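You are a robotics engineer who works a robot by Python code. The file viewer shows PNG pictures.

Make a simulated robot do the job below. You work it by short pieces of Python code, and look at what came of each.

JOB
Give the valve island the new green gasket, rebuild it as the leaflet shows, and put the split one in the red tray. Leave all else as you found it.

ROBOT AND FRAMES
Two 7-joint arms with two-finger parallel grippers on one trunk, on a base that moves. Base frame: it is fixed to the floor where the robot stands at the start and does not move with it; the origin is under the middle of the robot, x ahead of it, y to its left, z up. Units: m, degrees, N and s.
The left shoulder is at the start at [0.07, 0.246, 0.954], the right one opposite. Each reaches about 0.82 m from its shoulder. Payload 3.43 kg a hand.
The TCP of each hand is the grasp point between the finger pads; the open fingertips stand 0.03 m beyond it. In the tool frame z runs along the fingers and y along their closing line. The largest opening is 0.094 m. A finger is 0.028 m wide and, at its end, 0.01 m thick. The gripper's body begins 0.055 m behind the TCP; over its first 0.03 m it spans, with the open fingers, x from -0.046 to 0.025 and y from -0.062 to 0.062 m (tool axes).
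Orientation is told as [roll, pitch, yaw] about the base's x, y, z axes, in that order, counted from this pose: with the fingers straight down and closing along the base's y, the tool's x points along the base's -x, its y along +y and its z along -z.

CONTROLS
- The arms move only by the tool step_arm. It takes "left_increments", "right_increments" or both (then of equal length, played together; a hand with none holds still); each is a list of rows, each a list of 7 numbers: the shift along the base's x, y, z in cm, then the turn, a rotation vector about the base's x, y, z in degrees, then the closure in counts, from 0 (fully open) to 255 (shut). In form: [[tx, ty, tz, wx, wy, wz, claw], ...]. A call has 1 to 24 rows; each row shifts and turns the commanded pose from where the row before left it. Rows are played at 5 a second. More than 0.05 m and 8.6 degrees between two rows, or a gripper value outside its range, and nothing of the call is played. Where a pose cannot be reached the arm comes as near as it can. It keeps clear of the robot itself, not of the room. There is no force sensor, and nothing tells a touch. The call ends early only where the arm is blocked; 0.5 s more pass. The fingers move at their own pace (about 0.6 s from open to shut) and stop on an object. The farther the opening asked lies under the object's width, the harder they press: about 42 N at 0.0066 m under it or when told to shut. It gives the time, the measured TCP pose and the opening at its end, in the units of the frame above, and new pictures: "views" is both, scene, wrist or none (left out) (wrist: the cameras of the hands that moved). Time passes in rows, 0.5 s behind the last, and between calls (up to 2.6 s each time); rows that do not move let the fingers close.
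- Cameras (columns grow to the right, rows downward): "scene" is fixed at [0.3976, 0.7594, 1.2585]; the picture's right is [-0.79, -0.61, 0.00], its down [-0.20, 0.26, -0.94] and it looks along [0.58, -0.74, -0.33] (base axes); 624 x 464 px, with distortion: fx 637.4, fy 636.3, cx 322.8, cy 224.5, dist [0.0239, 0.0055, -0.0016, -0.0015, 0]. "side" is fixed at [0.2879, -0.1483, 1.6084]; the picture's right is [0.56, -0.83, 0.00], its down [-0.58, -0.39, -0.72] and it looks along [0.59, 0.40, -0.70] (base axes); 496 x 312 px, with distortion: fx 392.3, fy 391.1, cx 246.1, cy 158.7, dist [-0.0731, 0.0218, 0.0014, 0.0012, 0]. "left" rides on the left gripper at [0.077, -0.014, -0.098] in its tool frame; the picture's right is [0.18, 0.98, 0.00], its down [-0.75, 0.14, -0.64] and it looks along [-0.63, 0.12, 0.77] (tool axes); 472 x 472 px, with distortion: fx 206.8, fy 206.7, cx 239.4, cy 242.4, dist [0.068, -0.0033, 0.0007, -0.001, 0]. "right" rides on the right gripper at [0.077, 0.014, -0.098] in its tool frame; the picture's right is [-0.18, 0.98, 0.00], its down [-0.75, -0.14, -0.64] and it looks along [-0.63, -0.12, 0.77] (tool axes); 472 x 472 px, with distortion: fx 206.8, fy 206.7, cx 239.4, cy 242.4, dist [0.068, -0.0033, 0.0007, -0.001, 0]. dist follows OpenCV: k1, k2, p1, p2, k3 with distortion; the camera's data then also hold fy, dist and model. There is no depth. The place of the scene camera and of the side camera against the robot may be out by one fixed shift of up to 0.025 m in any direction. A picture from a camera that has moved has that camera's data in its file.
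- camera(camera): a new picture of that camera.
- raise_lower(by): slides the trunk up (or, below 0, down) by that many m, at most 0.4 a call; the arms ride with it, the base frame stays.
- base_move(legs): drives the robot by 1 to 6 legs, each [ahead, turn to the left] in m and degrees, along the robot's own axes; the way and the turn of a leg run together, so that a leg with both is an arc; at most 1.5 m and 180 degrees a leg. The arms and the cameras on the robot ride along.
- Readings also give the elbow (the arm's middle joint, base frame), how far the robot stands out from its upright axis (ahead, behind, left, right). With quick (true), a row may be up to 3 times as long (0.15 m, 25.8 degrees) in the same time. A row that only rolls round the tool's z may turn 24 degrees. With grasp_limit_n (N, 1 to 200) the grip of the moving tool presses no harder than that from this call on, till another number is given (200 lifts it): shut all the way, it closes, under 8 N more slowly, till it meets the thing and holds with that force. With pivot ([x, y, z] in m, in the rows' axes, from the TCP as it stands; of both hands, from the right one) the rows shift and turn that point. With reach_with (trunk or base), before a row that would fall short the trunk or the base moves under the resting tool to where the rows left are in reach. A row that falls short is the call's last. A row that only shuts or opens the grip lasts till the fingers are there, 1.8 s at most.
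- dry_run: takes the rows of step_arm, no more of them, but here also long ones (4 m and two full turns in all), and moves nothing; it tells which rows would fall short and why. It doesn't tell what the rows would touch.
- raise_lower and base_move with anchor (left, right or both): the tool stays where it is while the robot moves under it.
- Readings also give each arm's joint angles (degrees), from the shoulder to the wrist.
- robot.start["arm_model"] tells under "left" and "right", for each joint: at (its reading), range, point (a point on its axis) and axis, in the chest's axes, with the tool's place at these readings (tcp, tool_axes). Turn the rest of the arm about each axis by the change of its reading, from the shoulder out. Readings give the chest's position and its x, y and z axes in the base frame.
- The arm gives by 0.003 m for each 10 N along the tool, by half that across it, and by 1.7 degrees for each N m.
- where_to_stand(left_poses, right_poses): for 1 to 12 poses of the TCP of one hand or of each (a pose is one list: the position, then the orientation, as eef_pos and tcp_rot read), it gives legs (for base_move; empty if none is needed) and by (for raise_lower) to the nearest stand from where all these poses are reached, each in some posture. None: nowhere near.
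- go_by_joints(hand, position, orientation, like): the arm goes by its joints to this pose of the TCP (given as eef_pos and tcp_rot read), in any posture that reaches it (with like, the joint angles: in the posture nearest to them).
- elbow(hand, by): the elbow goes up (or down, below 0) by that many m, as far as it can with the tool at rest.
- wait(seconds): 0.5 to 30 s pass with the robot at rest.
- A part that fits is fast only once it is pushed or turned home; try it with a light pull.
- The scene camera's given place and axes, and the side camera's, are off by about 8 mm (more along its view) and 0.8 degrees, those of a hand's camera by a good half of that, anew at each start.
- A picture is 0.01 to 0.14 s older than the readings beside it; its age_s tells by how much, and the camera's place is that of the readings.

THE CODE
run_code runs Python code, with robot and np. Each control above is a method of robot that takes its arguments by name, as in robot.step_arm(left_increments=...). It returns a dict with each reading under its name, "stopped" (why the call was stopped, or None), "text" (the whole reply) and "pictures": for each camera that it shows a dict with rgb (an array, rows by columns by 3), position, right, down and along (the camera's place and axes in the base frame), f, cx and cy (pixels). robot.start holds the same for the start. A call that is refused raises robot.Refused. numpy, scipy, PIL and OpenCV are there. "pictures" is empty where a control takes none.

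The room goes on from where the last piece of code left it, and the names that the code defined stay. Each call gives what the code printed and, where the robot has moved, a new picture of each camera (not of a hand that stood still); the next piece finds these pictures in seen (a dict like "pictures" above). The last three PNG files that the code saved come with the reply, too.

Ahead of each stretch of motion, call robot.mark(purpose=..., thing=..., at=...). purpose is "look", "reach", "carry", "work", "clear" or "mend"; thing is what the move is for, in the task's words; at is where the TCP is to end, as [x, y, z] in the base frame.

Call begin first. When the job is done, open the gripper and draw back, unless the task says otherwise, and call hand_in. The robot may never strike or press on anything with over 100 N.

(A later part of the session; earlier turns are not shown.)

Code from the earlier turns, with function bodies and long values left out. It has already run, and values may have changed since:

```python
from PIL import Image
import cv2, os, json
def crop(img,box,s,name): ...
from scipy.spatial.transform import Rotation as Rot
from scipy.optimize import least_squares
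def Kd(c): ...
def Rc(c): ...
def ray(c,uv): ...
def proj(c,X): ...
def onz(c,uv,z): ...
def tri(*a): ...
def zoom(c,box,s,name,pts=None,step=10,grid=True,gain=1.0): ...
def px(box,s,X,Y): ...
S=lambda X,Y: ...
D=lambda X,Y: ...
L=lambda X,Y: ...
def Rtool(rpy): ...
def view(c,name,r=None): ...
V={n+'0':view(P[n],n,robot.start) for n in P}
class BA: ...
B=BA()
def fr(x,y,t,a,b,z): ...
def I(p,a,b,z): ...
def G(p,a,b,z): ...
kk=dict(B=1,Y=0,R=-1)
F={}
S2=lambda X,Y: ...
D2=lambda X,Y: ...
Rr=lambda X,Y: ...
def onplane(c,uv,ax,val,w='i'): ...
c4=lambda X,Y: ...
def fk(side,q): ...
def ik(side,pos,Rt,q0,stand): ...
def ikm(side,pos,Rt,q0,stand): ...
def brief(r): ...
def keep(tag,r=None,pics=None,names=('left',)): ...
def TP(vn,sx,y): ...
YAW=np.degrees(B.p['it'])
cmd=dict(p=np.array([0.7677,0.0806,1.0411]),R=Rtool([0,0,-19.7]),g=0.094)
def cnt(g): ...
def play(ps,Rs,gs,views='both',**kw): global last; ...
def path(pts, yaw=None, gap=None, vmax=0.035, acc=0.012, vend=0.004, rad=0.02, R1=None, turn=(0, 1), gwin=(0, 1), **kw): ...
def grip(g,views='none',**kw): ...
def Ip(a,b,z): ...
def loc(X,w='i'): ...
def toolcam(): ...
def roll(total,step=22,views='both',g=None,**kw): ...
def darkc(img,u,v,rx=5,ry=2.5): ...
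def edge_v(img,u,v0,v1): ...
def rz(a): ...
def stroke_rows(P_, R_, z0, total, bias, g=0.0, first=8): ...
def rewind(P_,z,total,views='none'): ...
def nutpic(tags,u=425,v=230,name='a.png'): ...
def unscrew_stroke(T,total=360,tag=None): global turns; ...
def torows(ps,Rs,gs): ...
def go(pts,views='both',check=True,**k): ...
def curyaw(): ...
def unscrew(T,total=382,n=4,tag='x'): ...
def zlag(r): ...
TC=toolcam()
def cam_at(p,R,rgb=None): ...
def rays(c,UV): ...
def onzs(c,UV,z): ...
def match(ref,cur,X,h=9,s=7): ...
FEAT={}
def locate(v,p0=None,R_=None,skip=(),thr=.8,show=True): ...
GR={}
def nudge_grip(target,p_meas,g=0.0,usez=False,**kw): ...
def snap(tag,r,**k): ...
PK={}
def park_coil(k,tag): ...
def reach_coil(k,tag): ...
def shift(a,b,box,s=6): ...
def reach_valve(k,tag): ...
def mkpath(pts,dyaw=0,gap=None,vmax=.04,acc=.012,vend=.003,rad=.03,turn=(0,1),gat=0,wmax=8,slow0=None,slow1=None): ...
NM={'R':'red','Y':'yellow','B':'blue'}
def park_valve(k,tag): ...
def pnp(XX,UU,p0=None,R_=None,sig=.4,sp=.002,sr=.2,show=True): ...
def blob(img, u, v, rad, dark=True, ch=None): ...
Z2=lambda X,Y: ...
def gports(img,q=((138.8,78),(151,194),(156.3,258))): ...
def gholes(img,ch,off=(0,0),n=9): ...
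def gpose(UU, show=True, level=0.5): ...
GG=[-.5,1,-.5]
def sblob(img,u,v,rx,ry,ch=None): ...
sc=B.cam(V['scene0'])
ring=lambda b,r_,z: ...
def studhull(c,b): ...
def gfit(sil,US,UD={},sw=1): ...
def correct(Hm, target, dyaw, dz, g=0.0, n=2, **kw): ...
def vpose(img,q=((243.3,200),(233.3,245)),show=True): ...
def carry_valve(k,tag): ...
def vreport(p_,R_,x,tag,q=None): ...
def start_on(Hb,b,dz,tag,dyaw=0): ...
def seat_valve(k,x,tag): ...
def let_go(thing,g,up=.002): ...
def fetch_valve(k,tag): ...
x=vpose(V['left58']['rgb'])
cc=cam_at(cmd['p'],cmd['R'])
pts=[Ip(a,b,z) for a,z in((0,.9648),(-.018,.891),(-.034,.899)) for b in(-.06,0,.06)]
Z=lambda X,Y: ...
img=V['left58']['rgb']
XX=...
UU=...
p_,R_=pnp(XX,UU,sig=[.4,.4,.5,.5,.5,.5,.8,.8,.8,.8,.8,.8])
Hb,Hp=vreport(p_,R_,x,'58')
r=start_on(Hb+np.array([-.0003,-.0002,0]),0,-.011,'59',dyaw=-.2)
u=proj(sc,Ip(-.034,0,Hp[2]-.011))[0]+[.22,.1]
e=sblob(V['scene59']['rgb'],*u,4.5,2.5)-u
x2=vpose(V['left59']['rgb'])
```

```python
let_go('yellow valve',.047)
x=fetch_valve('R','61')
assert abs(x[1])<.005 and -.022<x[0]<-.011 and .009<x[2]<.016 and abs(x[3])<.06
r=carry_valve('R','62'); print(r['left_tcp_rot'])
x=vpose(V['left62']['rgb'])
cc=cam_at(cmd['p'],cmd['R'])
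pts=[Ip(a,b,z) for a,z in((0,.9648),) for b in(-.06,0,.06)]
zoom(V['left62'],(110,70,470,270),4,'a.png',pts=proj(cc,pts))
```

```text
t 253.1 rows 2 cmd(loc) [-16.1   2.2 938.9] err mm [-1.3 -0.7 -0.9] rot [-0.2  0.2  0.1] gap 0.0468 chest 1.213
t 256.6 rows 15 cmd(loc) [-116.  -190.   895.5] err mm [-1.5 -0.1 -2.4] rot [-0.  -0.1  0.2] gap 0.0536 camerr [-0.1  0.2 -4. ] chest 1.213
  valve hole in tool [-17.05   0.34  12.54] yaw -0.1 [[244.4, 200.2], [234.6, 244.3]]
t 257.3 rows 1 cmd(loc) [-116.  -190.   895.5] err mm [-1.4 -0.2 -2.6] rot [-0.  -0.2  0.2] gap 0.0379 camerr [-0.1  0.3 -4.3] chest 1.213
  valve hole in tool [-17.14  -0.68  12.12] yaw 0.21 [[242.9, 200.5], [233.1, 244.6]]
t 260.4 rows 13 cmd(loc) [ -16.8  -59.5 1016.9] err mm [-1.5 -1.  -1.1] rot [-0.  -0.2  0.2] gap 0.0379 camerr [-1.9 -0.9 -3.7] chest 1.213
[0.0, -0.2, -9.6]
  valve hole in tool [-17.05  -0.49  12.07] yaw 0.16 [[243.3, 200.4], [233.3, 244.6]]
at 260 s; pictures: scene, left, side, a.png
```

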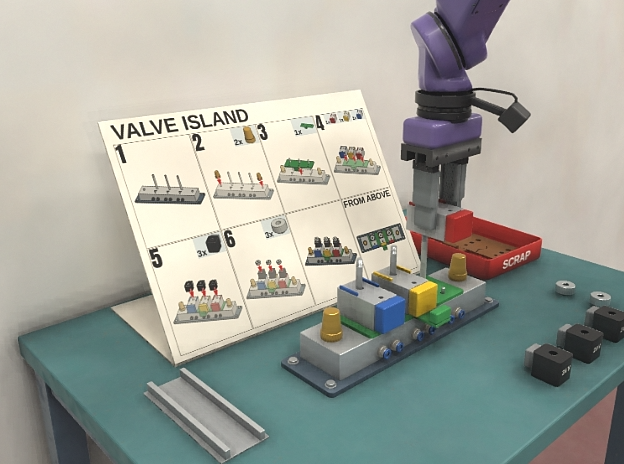

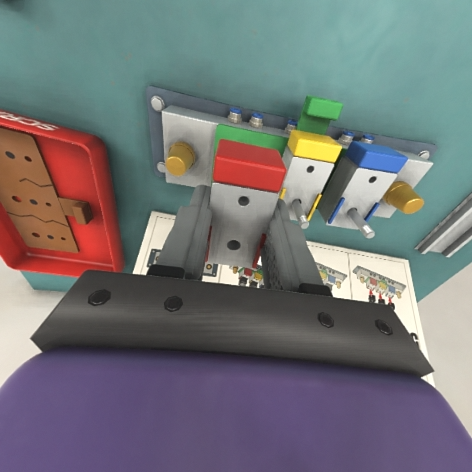

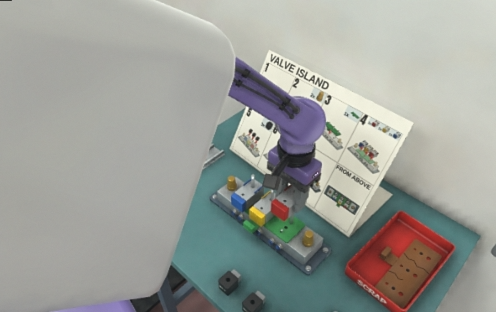

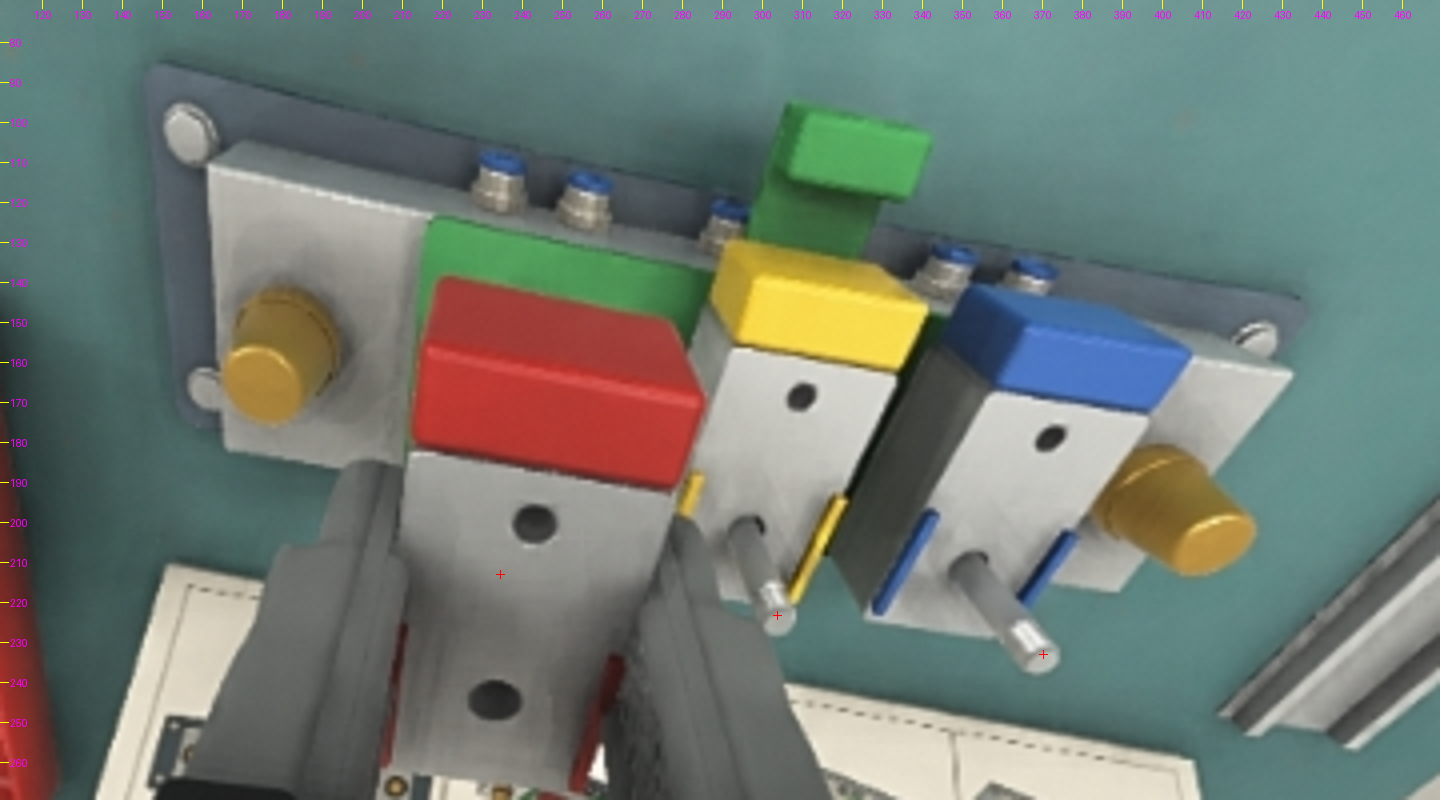

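```python
Z=lambda X,Y:px((110,70),4,X,Y); img=V['left62']['rgb']
XX=[Ip(0,0,.9648),Ip(0,.06,.9648)]+[F[k](B.p) for k in('mL','mR','cFL','cBL','cBR','cFR','sFR')]
UU=[Z(779,620),Z(1041,658),Z(1215,545),Z(263,385),Z(1295,373),Z(1119,593),Z(223,449),Z(207,165),Z(186,134)]
p_,R_=pnp(XX,UU,sig=[.4,.4,.5,.5,.8,.8,.8,.8,.8])
Hb,Hp=vreport(p_,R_,x,'62')
locate(V['left62'],skip=['hR','hY','hB','f1','f2','f5','f6']);
```

```text
at [ -17.7  -59.8 1016.6] off [-0.9 -0.3 -0.3] sd [0.4 0.4 0.4] rot [-0.1   0.12  0.02] res [[-0.3, 0.3], [0.6, 0.5], [-0.6, -0.8], [0.0, -0.2], [-0.2, -0.3], [-0.0, -0.5], [0.7, -0.4], [-0.1, 0.3], [0.1, -0.2]]
  stud hole top [  -1.   -60.2 1004.5] bottom [ -1.1 -60.2 969. ] pin hole [ -35.   -59.8 1004.6]
  scene: pin hole seen minus expected [ 0.91 -0.66]
  tool at [ -17.7  -60.1 1016.6] off [-0.9 -0.7 -0.3] sd [0.4 0.5 0.4] rot [-0.07  0.07  0.1 ] mR:0.4 mL:0.1 cFR:0.5 cBR:0.3 sFR:0.3 sFL:0.0
at 260 s; pictures: none, as the robot has not moved
```

```python
r=start_on(Hb+np.array([-.0003,-.0002,0]),-.06,-.011,'63',dyaw=.4)
u=proj(sc,Ip(-.034,-.06,Hp[2]-.011))[0]+[.22,.1]; e=sblob(V['scene63']['rgb'],*u,4.5,2.5)-u; print(e)
x2=vpose(V['left63']['rgb'])
assert zlag(r)+.0013<.0025 and abs(x2[2]-x[2])<.001 and e[1]>-1.8
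seat_valve('R',x,'64')
```

```text
t 261.5 rows 4 cmd(loc) [ -15.5  -59.  1005.9] err mm [ 1.5 -0.2 -2.7] rot [-0.1  0.   0.3] gap 0.0379 camerr [-0.3  0.5 -3.1] chest 1.213
  z lag -1.1
[-0.1318  0.0659]
  valve hole in tool [-17.04  -0.5   12.04] yaw 0.18 [[243.3, 200.4], [233.3, 244.6]]
t 263.7 rows 9 cmd(loc) [-15.5 -59.  936.7] err mm [-2.2  0.7  0.2] rot [-0.1 -0.1  0.3] gap 0.0379 camerr [-0.8 -0.5 -0.7] chest 1.215
  z lag 1.6 pin hole now minus at start [-0.1643 -0.1802]
at 264 s; pictures: scene, left, side, a.png
```

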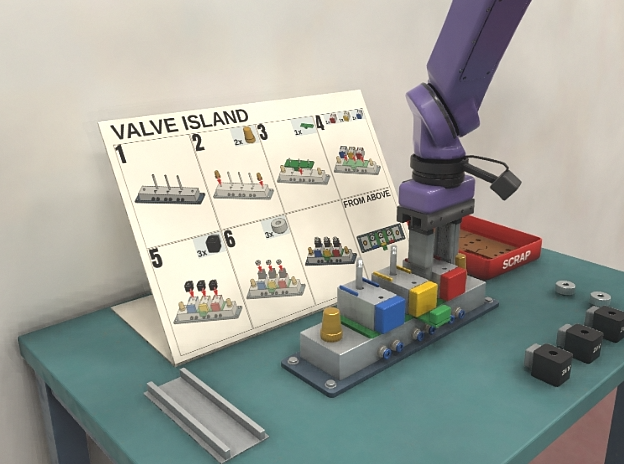

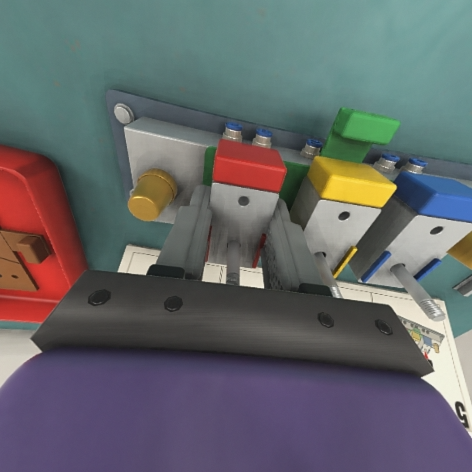

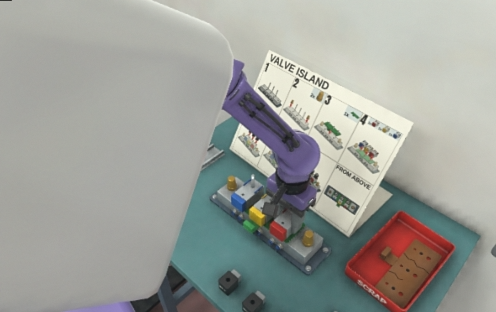

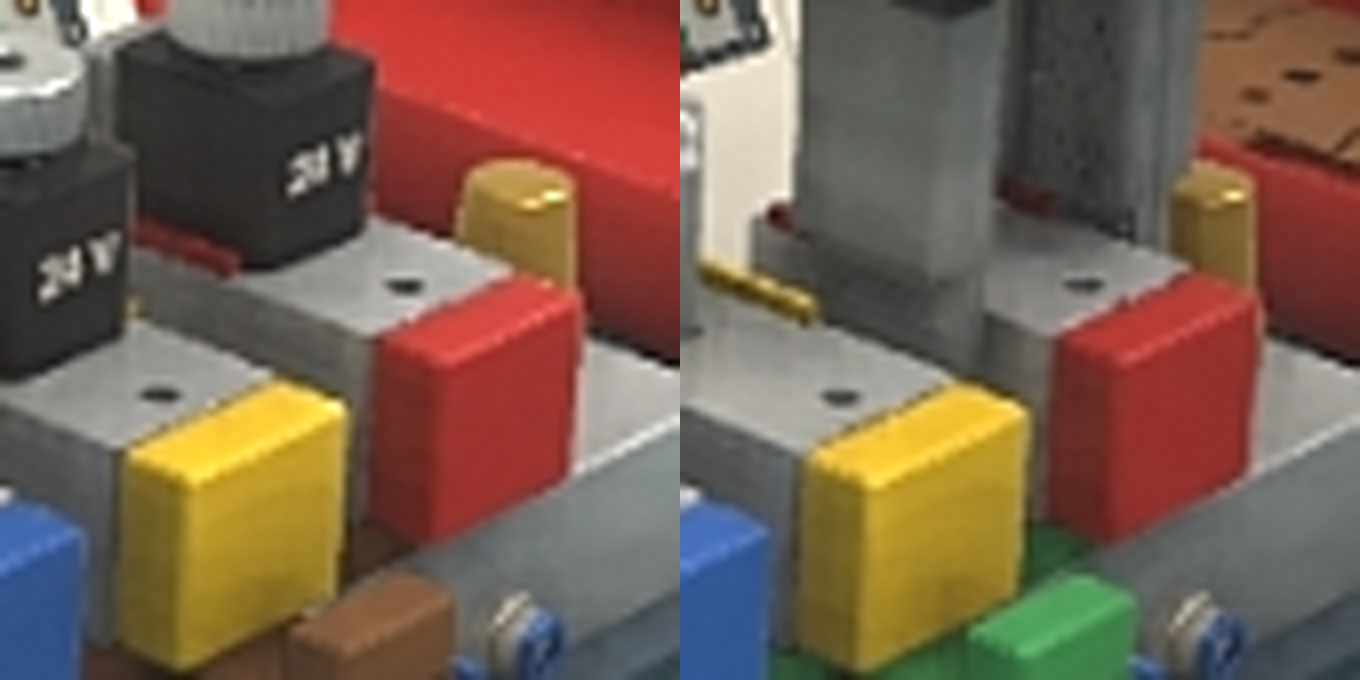

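```python
def cpose(img,k,show=True):
    ref=V['left'+PK['coil'+k][0]]['rgb']; g=GR['coil'+k][1]; l=loc(g); h0=np.array([l[0],-(l[1]-kk[k]*.06)*0,g[2]-.957])
    pts=[h0+[.015,0,.015],h0+[.015,0,.030],h0+[-.020,0,.002]]; half=[(17,7),(17,5),(17,6)]; S_=[]
    for X,(w,h) in zip(pts,half):
        u,v=proj(TC,X)[0].round().astype(int); S_.append(shift(ref,img,(u-w,v-h,u+w,v+h),s=8))
    ok=[i for i,s in enumerate(S_) if s is not None and s[2]>.8]
    def f(d): return np.r_[np.concatenate([(proj(TC,pts[i]+d)[0]-proj(TC,pts[i])[0]-S_[i][:2])/np.array([.3 if i!=1 else 1,.15]) for i in ok]),d[2]/.0012]
    d=least_squares(f,np.zeros(3),x_scale=.001).x
    if show: print('  coil hole in tool',((h0+d)*1000).round(2),'ref',(h0*1000).round(1),[None if s is None else s.round(2).tolist() for s in S_])
    return h0+d
def fetch_coil(k,tag):
    T=PK['coil'+k][1].copy(); T[2]=.8922; p=cmd['p'].copy(); p[2]=1.035; Th=T.copy(); Th[2]=.99
    robot.mark(purpose='reach',thing='coil',at=T.tolist())
    r=go([p,Th,T],dyaw=YAW-.2-curyaw(),rad=[(.035,.04),(.05,.05)],gap=.047,slow0=(.02,.014)); keep(tag,pics=r['pictures'],names=('left','scene'))
    return cpose(V['left'+tag]['rgb'],k)
let_go('red valve',.047)
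h=fetch_coil('B','65')
zoom(V['left65'],(180,160,300,270),7,'a.png')
```

```text
t 264.5 rows 2 cmd(loc) [-15.5 -59.  938.7] err mm [-0.7  0.2 -3.2] rot [-0.2 -0.1  0.3] gap 0.0468 chest 1.215
t 267.8 rows 14 cmd(loc) [-195.   -50.   892.2] err mm [-1.6  0.1 -2.8] rot [-0.1  0.   0.4] gap 0.0468 camerr [-0.8 -0.1 -5. ] chest 1.212
  coil hole in tool [-1.15 -0.35 10.85] ref [-0.5  0.  11. ] [[-0.77, 1.01, 0.97], [-1.11, 0.86, 0.99], [-0.56, 0.79, 0.93]]
at 268 s; pictures: scene, left, side, a.png
```

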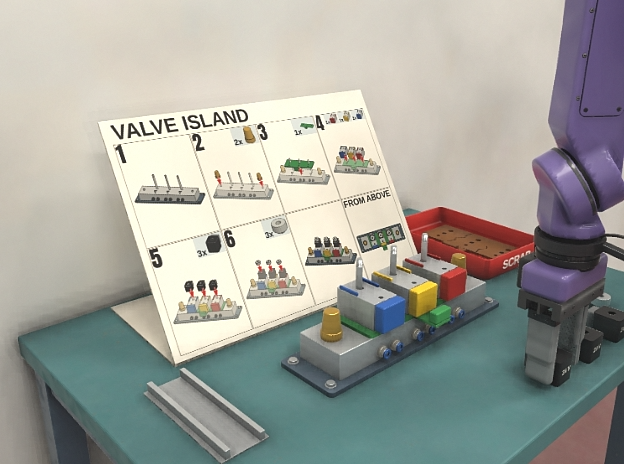

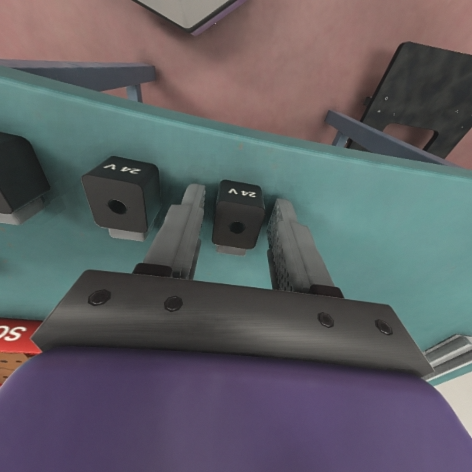

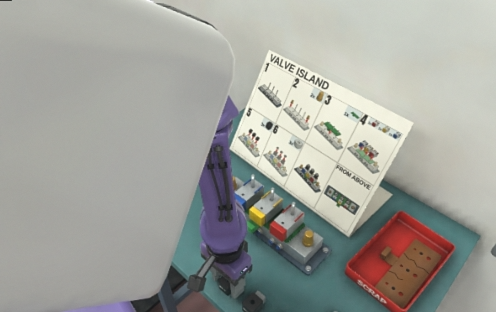

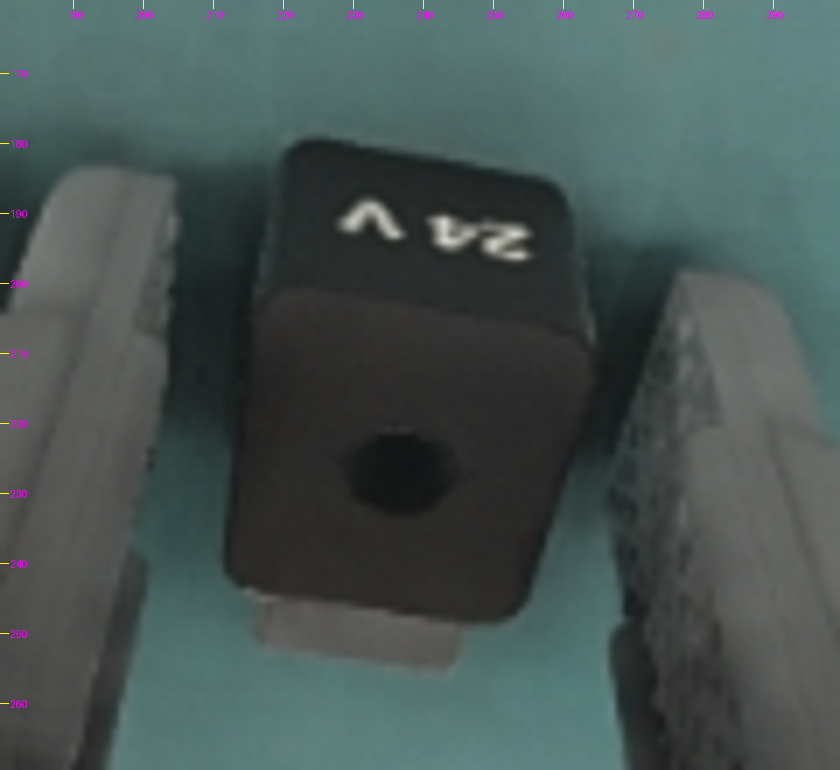

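```python
rv=lambda v:Rot.from_rotvec(v,degrees=True).as_matrix()
REF={'B':cam_at(Ip(-.0198,.0591,1.0186),rv([.31,.02,.4])@Rtool([0,0,YAW]),V['left54']['rgb']),
     'Y':cam_at(Ip(-.0169,-.0017,1.017),rv([-.02,.01,.45])@Rtool([0,0,YAW-.3]),V['left58']['rgb']),
     'R':cam_at(Ip(-.0178,-.060,1.0169),rv([-.1,.12,.02])@Rtool([0,0,YAW-.5]),V['left62']['rgb'])}
FEAT0=FEAT; FEAT={}
for k in('mR','mL','cFR','cFL','cBR','cBL','sFR','sFL'): FEAT[k]=[F[k](B.p),list(REF.values()),11 if k[0]=='m' else 7]
FEAT['tR']=[Ip(0,-.06,.9648),[REF['B'],REF['Y']],5]; FEAT['tY']=[Ip(0,0,.9648),[REF['B'],REF['R']],5]; FEAT['tB']=[Ip(0,.06,.9648),[REF['Y'],REF['R']],5]
FEAT['hB']=[F['hB'](B.p),[REF['Y'],REF['R']],7]; FEAT['hY']=[F['hY'](B.p),[REF['R']],7]
def carry_coil(k,tag):
    r=grip(0.0,views='wrist'); assert .028<r['left_finger_gap']<.031
    h=cpose(r['pictures']['left']['rgb'],k)
    T=Ip(0,kk[k]*.06,0)-cmd['R']@h; T[2]=.9648+.031+h[2]+.0045
    robot.mark(purpose='carry',thing='coil',at=[*T[:2],.969])
    p=cmd['p'].copy(); p[2]=1.02; Th=T.copy(); Th[2]=1.045
    r=go([p,Th,T],rad=[(.08,.07),(.05,.022)],vmax=.038)
    keep(tag,pics=r['pictures'],names=('left','scene'))
    p_,R_=locate(V['left'+tag],skip=['t'+k]); Hb=p_+R_@(h+[0,0,.031]); print('  coil bore bottom',(loc(Hb)*1000).round(1))
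    cc=cam_at(p_,R_); zoom(V['left'+tag],(60,70,440,270),4,'a.png',pts=proj(cc,[FEAT[k_][0] for k_ in FEAT]))
    return h,Hb,p_,R_
h,Hb,p_,R_=carry_coil('B','66')
zoom(V['scene66'],(325,205,445,315),8,'b.png')
```

```text
t 269.2 rows 1 cmd(loc) [-195.   -50.   892.2] err mm [-1.5  0.1 -2.3] rot [-0.1 -0.1  0.4] gap 0.0296 camerr [-0.8 -0.1 -4.6] chest 1.212
  coil hole in tool [-1.07  0.16 11.08] ref [-0.5  0.  11. ] [[-0.1, 0.83, 0.96], [0.54, 0.78, 0.98], [0.23, 0.59, 0.97]]
t 272.4 rows 13 cmd(loc) [  -1.1   59.8 1011.4] err mm [-0.1  0.1 -2.4] rot [-0.1  0.   0.4] gap 0.0296 camerr [ 1.2  1.2 -3.8] chest 1.213
  tool at [  -1.2   59.7 1009.8] off [-0.1 -0.1 -1.6] sd [0.3 0.3 0.3] rot [0.25 0.02 0.45] mL:0.1 cFL:1.4 cBR:0.1 cBL:0.2 sFL:0.2 tR:0.2 tY:0.5 hB:0.5 hY:1.5
  coil bore bottom [ -0.2  60.1 967.7]
at 272 s; pictures: scene, left, side, a.png, b.png
```

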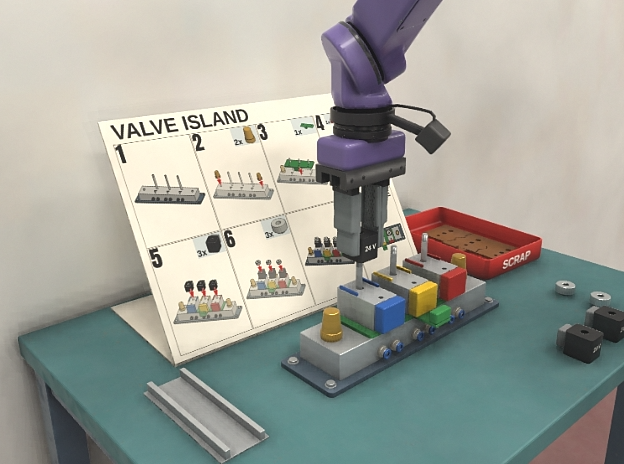

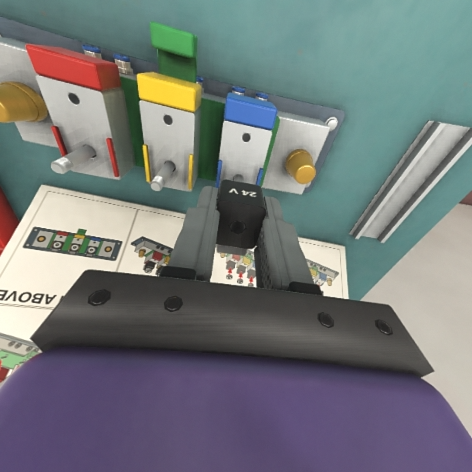

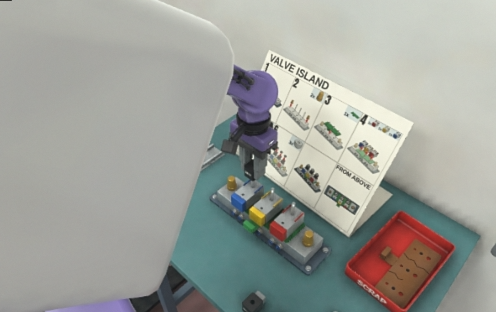

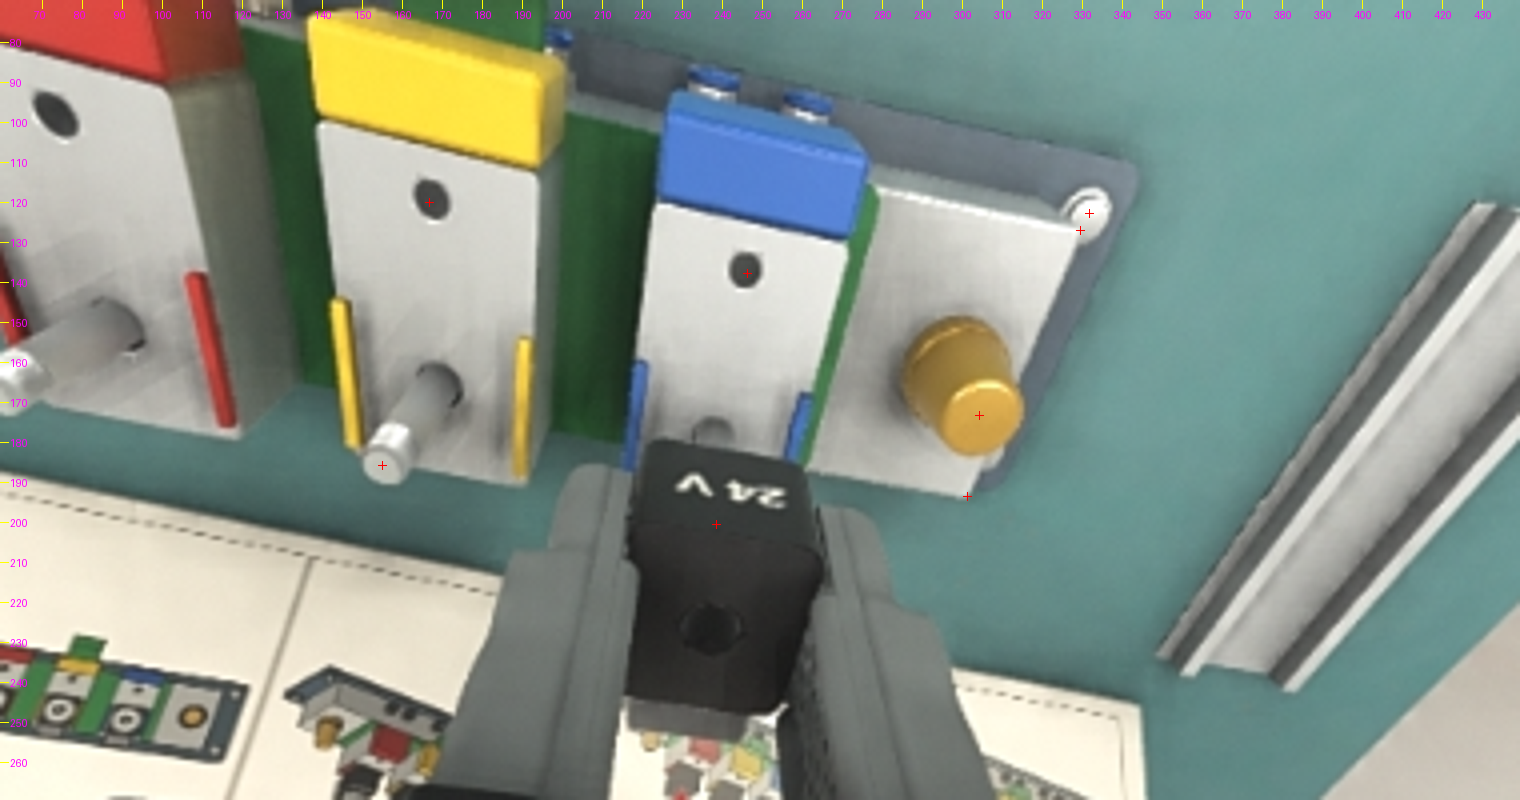

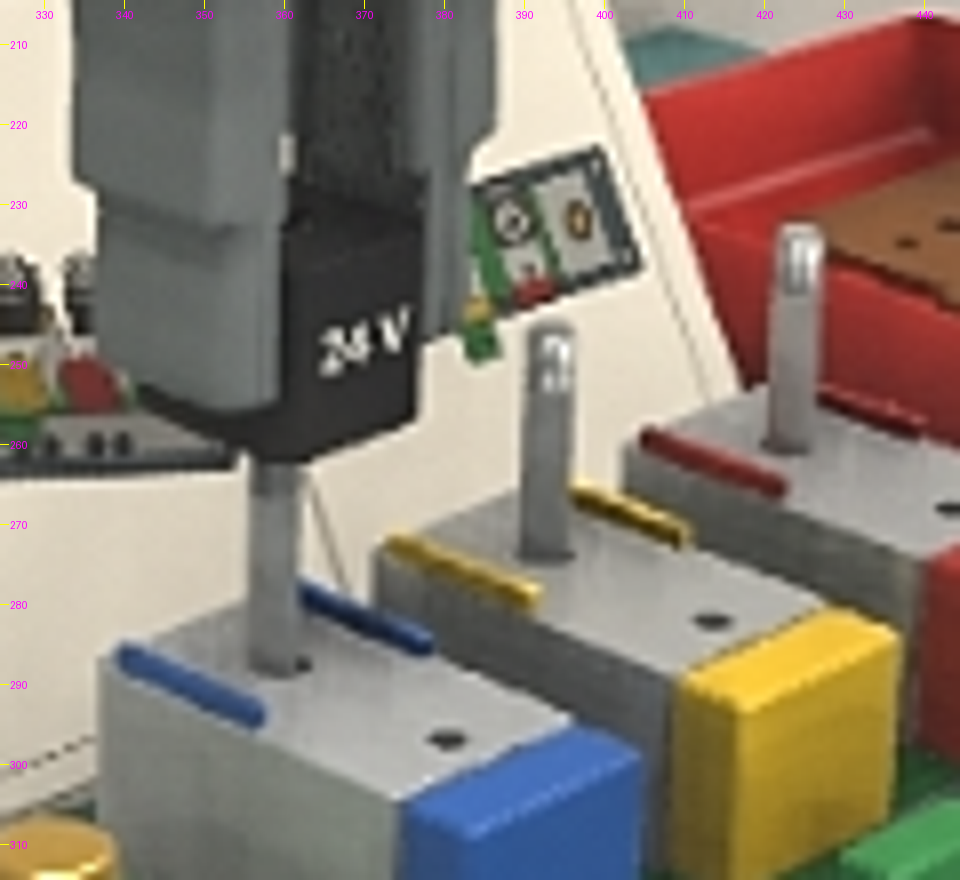

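```python
def coil_scene(k,tag,dz):
    X=Ip(-.016,kk[k]*.06,.9425); u0=proj(sc,X)[0]; u1=proj(sc,X+[0,0,dz])[0]
    T=cv2.getRectSubPix(V['scene0']['rgb'],(13,11),tuple(map(float,u0)),patchType=cv2.CV_32F); s=6
    Wn=cv2.getRectSubPix(V['scene'+tag]['rgb'],(13+2*s,11+2*s),tuple(map(float,u1)),patchType=cv2.CV_32F)
    M=cv2.matchTemplate(Wn,T,cv2.TM_CCOEFF_NORMED); j,i=np.unravel_index(M[1:-1,1:-1].argmax(),(2*s-1,2*s-1)); j+=1;i+=1
    sub=lambda a,b,c:(a-c)/(2*(a-2*b+c)); e=np.array([i-s+sub(*M[j,i-1:i+2]),j-s+sub(*M[j-1:j+2,i])]); print('  scene: coil text seen minus expected',e.round(2),'score',M[j,i].round(2)); return e
def seat_coil(k,h,Hb,tag):
    e=coil_scene(k,tag,Hb[2]-.9261); assert abs(e[0]-(-.68*loc(Hb)[0]-.73*(loc(Hb)[1]-kk[k]*.06))/.0012)<1.0
    r=start_on(Hb,kk[k]*.06,-.010,tag+'a'); e2=coil_scene(k,tag+'a',Hb[2]-.010-.9261)
    assert zlag(r)+.0013<.0025 and e2[1]-e[1]>-1.6
    p=cmd['p'].copy(); p[2]=.957+h[2]-.0015
    r=go([p],vmax=.011,acc=.006,vend=.002,slow1=(.007,.004)); keep(tag+'b',pics=r['pictures'],names=('left','scene'))
    print('  z lag',round(zlag(r)*1000+1.3,1)); e=coil_scene(k,tag+'b',0)
    u,v=proj(sc,Ip(0,kk[k]*.06,.94))[0].astype(int); Image.fromarray(np.hstack([cv2.resize(V[t]['rgb'][v-35:v+35,u-35:u+35],None,fx=9,fy=9,interpolation=cv2.INTER_CUBIC) for t in('scene0','scene'+tag+'b')])).save('b.png')
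    return e
e=seat_coil('B',h,Hb,'66')
```

```text
scene: coil text seen minus expected [0.08 0.26] score 0.89
t 273.6 rows 4 cmd(loc) [  -0.9   59.8 1001.4] err mm [-1.3 -0.4 -3.3] rot [-0.1  0.   0.4] gap 0.0296 camerr [-0.1  0.5 -3.6] chest 1.213
  z lag -1.6
  scene: coil text seen minus expected [0.67 0.05] score 0.87
t 275.2 rows 6 cmd(loc) [ -0.9  59.8 966.6] err mm [-1.   0.7  1.9] rot [-0.1 -0.1  0.4] gap 0.0296 camerr [-0.5 -0.  -0.4] chest 1.214
  z lag 2.6
  scene: coil text seen minus expected [ 0.24 -0.06] score 0.92
at 275 s; pictures: scene, left, side, b.png
```

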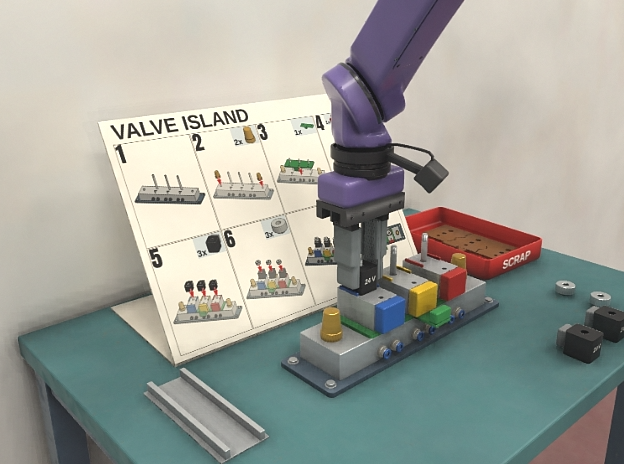

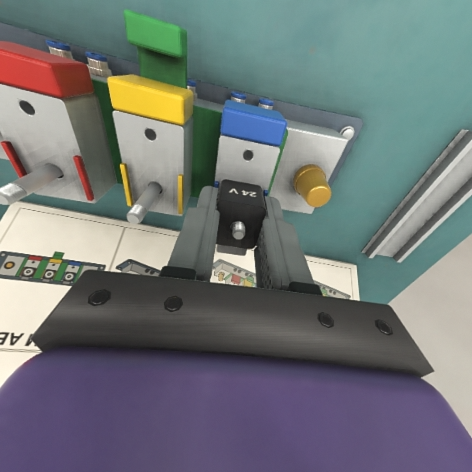

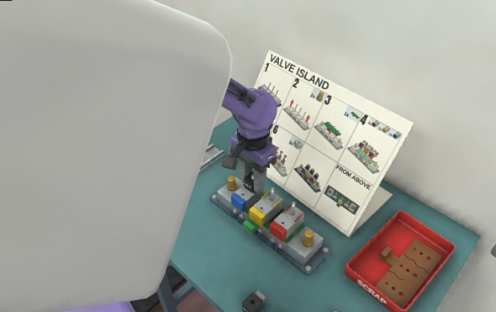

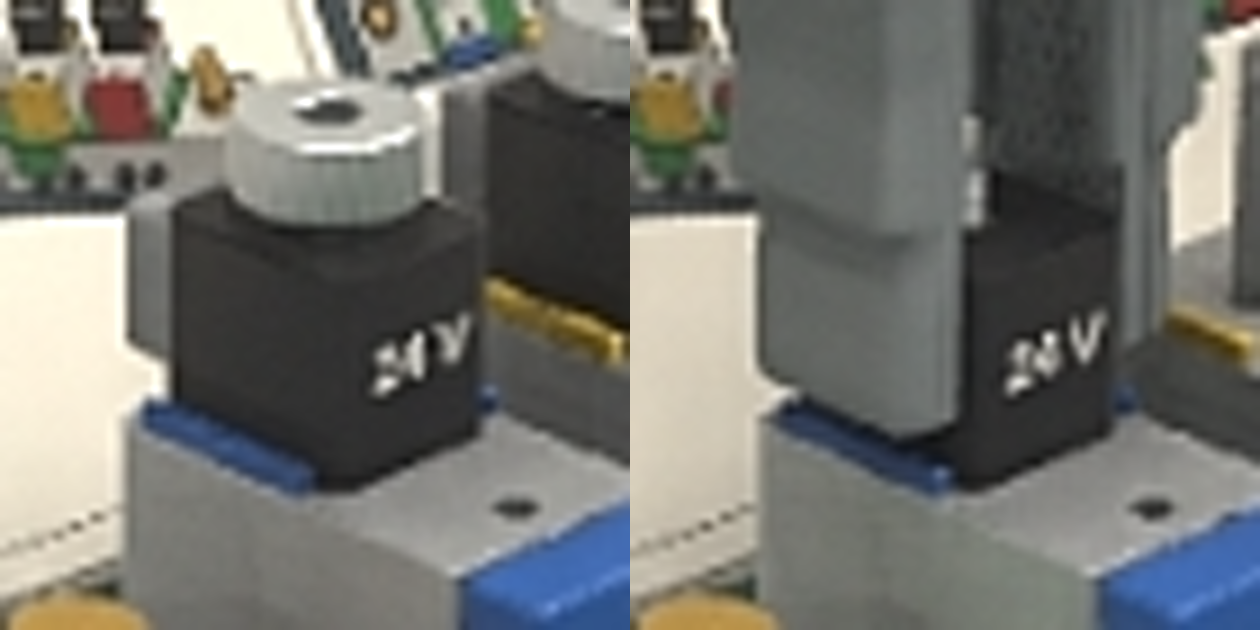

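```python
let_go('coil',.044)
h=fetch_coil('Y','67'); assert abs(h[0])<.004 and abs(h[1])<.004 and .008<h[2]<.016
h,Hb,p_,R_=carry_coil('Y','68'); coil_scene('Y','68',Hb[2]-.9261)
```

```text
t 276.0 rows 2 cmd(loc) [ -0.9  59.8 968.6] err mm [-2.5 -0.3 -2. ] rot [-0.1 -0.1  0.4] gap 0.0442 chest 1.214
t 279.6 rows 15 cmd(loc) [-195.  -120.   892.2] err mm [-1.  -1.4 -2.1] rot [-0.1  0.   0.4] gap 0.0473 camerr [-1.6 -0.1 -4.7] chest 1.213
  coil hole in tool [-0.82  0.51 11.64] ref [-0.2 -0.  12.2] [[0.96, 1.54, 0.87], [-0.12, 1.13, 0.96], [0.26, 1.24, 0.94]]
t 281.0 rows 1 cmd(loc) [-195.  -120.   892.2] err mm [-1.  -1.4 -2.4] rot [-0.1  0.   0.4] gap 0.0292 camerr [-1.6 -0.2 -5. ] chest 1.213
  coil hole in tool [-1.17  0.03 11.  ] ref [-0.2 -0.  12.2] [[-0.32, 2.22, 0.93], [-0.15, 2.02, 0.99], [-0.13, 2.2, 0.97]]
t 284.3 rows 14 cmd(loc) [  -1.2   -0.  1011.3] err mm [-1.1 -0.8 -1.4] rot [-0.1  0.   0.4] gap 0.0292 camerr [-1.  -1.  -3.3] chest 1.213
  tool at [  -1.8   -0.5 1010.4] off [-0.6 -0.5 -0.9] sd [0.3 0.3 0.2] rot [ 0.06 -0.16  0.29] mR:0.1 mL:0.1 cFR:0.1 cFL:0.4 cBR:0.1 cBL:0.1 sFR:0.2 sFL:0.3 tR:0.4 hB:0.2 hY:0.7
  coil bore bottom [ -0.5  -0.4 968.4]
  scene: coil text seen minus expected [ 0.96 -0.74] score 0.91
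at 284 s; pictures: scene, left, side, a.png
```

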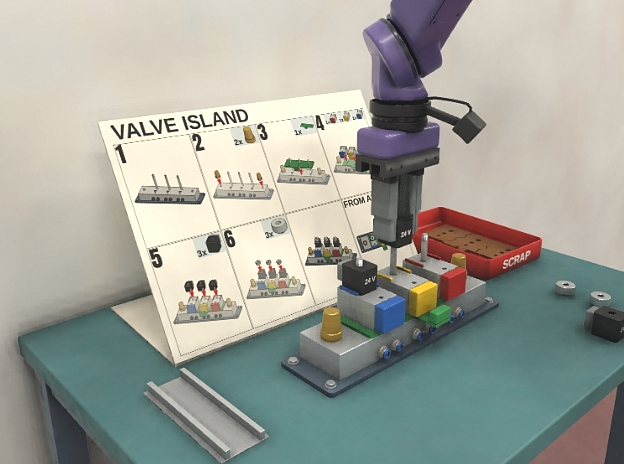

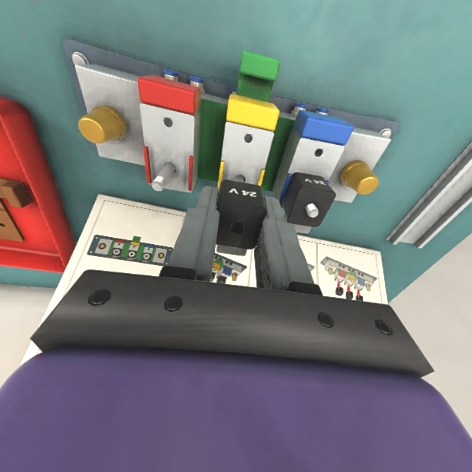

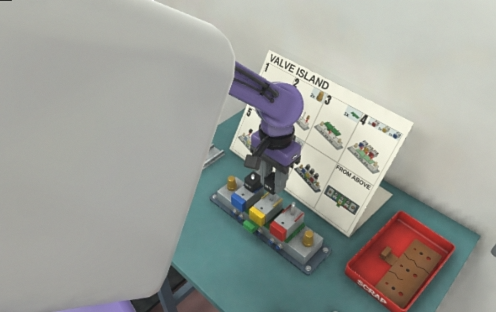

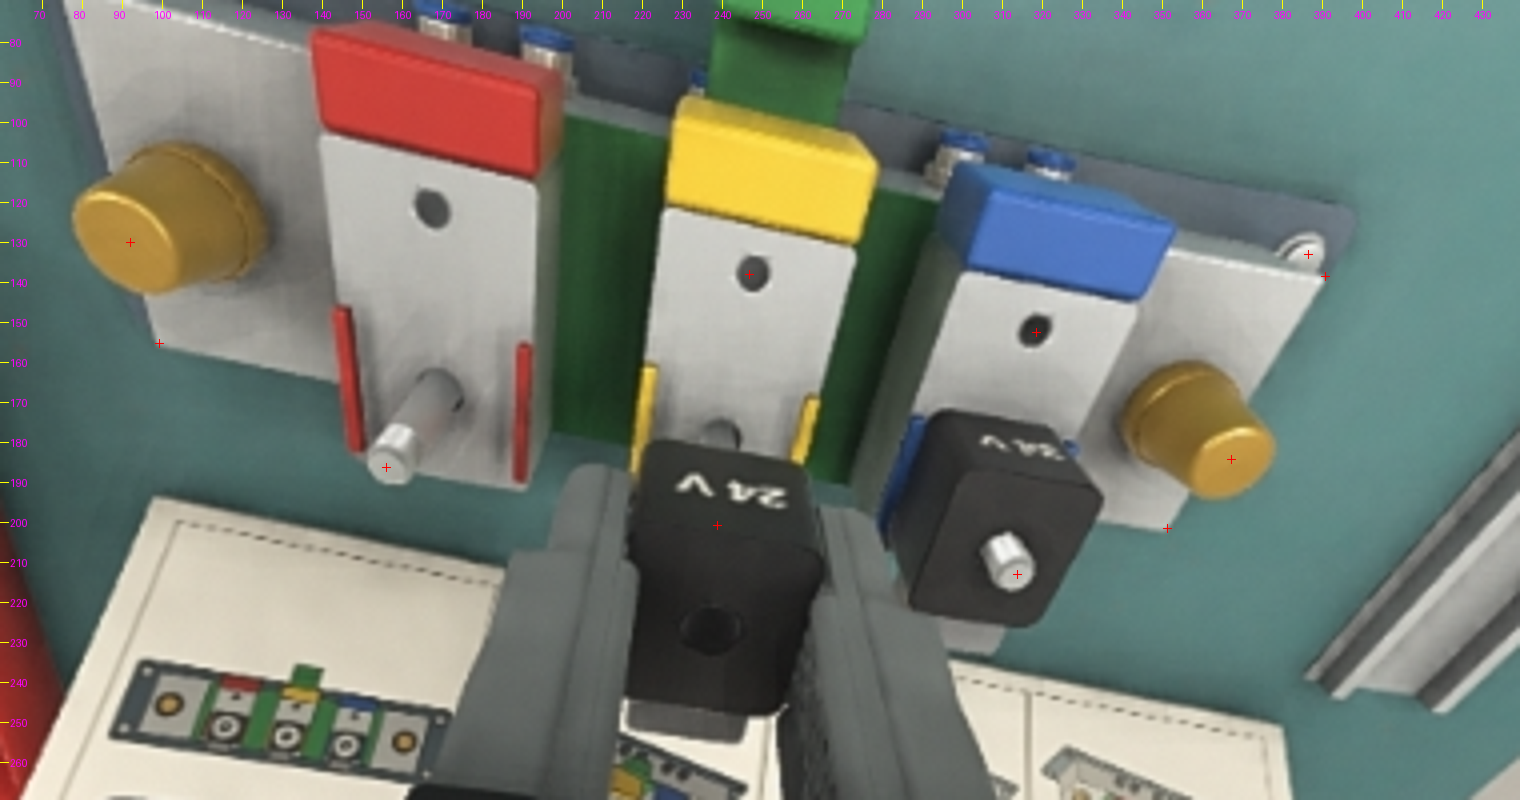

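```python
e=seat_coil('Y',h,Hb+np.array([-.0002,-.0002,0]),'68'); assert abs(e[1])<.7
let_go('coil',.044)
h=fetch_coil('R','69'); assert abs(h[0])<.004 and abs(h[1])<.004 and .008<h[2]<.016
h,Hb,p_,R_=carry_coil('R','70'); coil_scene('R','70',Hb[2]-.9261)
```

```text
scene: coil text seen minus expected [ 0.96 -0.74] score 0.91
t 285.5 rows 4 cmd(loc) [  -0.5    0.7 1001.3] err mm [-1.5 -1.8 -2.3] rot [-0.1  0.   0.4] gap 0.0292 camerr [-1.2 -1.  -3.2] chest 1.213
  z lag -0.9
  scene: coil text seen minus expected [0.37 0.24] score 0.9
t 287.1 rows 6 cmd(loc) [ -0.5   0.7 966.5] err mm [ 0.3 -1.4  0. ] rot [-0.  -0.1  0.4] gap 0.0292 camerr [-0.3 -2.1 -1.5] chest 1.214
  z lag 1.1
  scene: coil text seen minus expected [-0.21 -0.27] score 0.95
t 287.9 rows 2 cmd(loc) [ -0.5   0.7 968.5] err mm [-0.9 -0.8 -1.9] rot [0.  0.  0.4] gap 0.0444 chest 1.213
t 291.4 rows 15 cmd(loc) [-195.  -190.   892.2] err mm [-2.   1.5 -1.7] rot [0.  0.  0.4] gap 0.0472 camerr [-0.9  1.5 -2.9] chest 1.214
  coil hole in tool [-1.31 -2.01 12.81] ref [-0.6  0.  12.6] [[-2.95, 0.51, 0.87], [-4.96, 0.11, 0.98], [-3.17, 0.07, 0.97]]
t 292.8 rows 1 cmd(loc) [-195.  -190.   892.2] err mm [-1.5  1.4 -2.1] rot [0.  0.  0.4] gap 0.0295 camerr [-0.9  0.8 -2.6] chest 1.214
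  coil hole in tool [-1.15  0.01 12.19] ref [-0.6  0.  12.6] [[-0.36, 1.09, 0.95], [-0.29, 0.9, 0.99], [0.14, 0.93, 0.98]]
t 296.1 rows 14 cmd(loc) [  -1.1  -60.  1012.5] err mm [-0.7 -1.4 -2.9] rot [0.  0.  0.4] gap 0.0295 camerr [-0.5 -1.4 -4.7] chest 1.214
  tool at [  -2.2  -60.  1011.3] off [-1.1 -0.  -1.2] sd [0.3 0.3 0.3] rot [-0.01 -0.02  0.19] mR:0.2 mL:0.2 cFR:0.7 cFL:0.2 cBR:0.1 sFR:0.4 tB:0.2 hB:0.1 hY:0.2
  coil bore bottom [ -1.  -60.  968.1]
  scene: coil text seen minus expected [ 0.89 -0.13] score 0.96
at 296 s; pictures: scene, left, side, b.png, a.png
```

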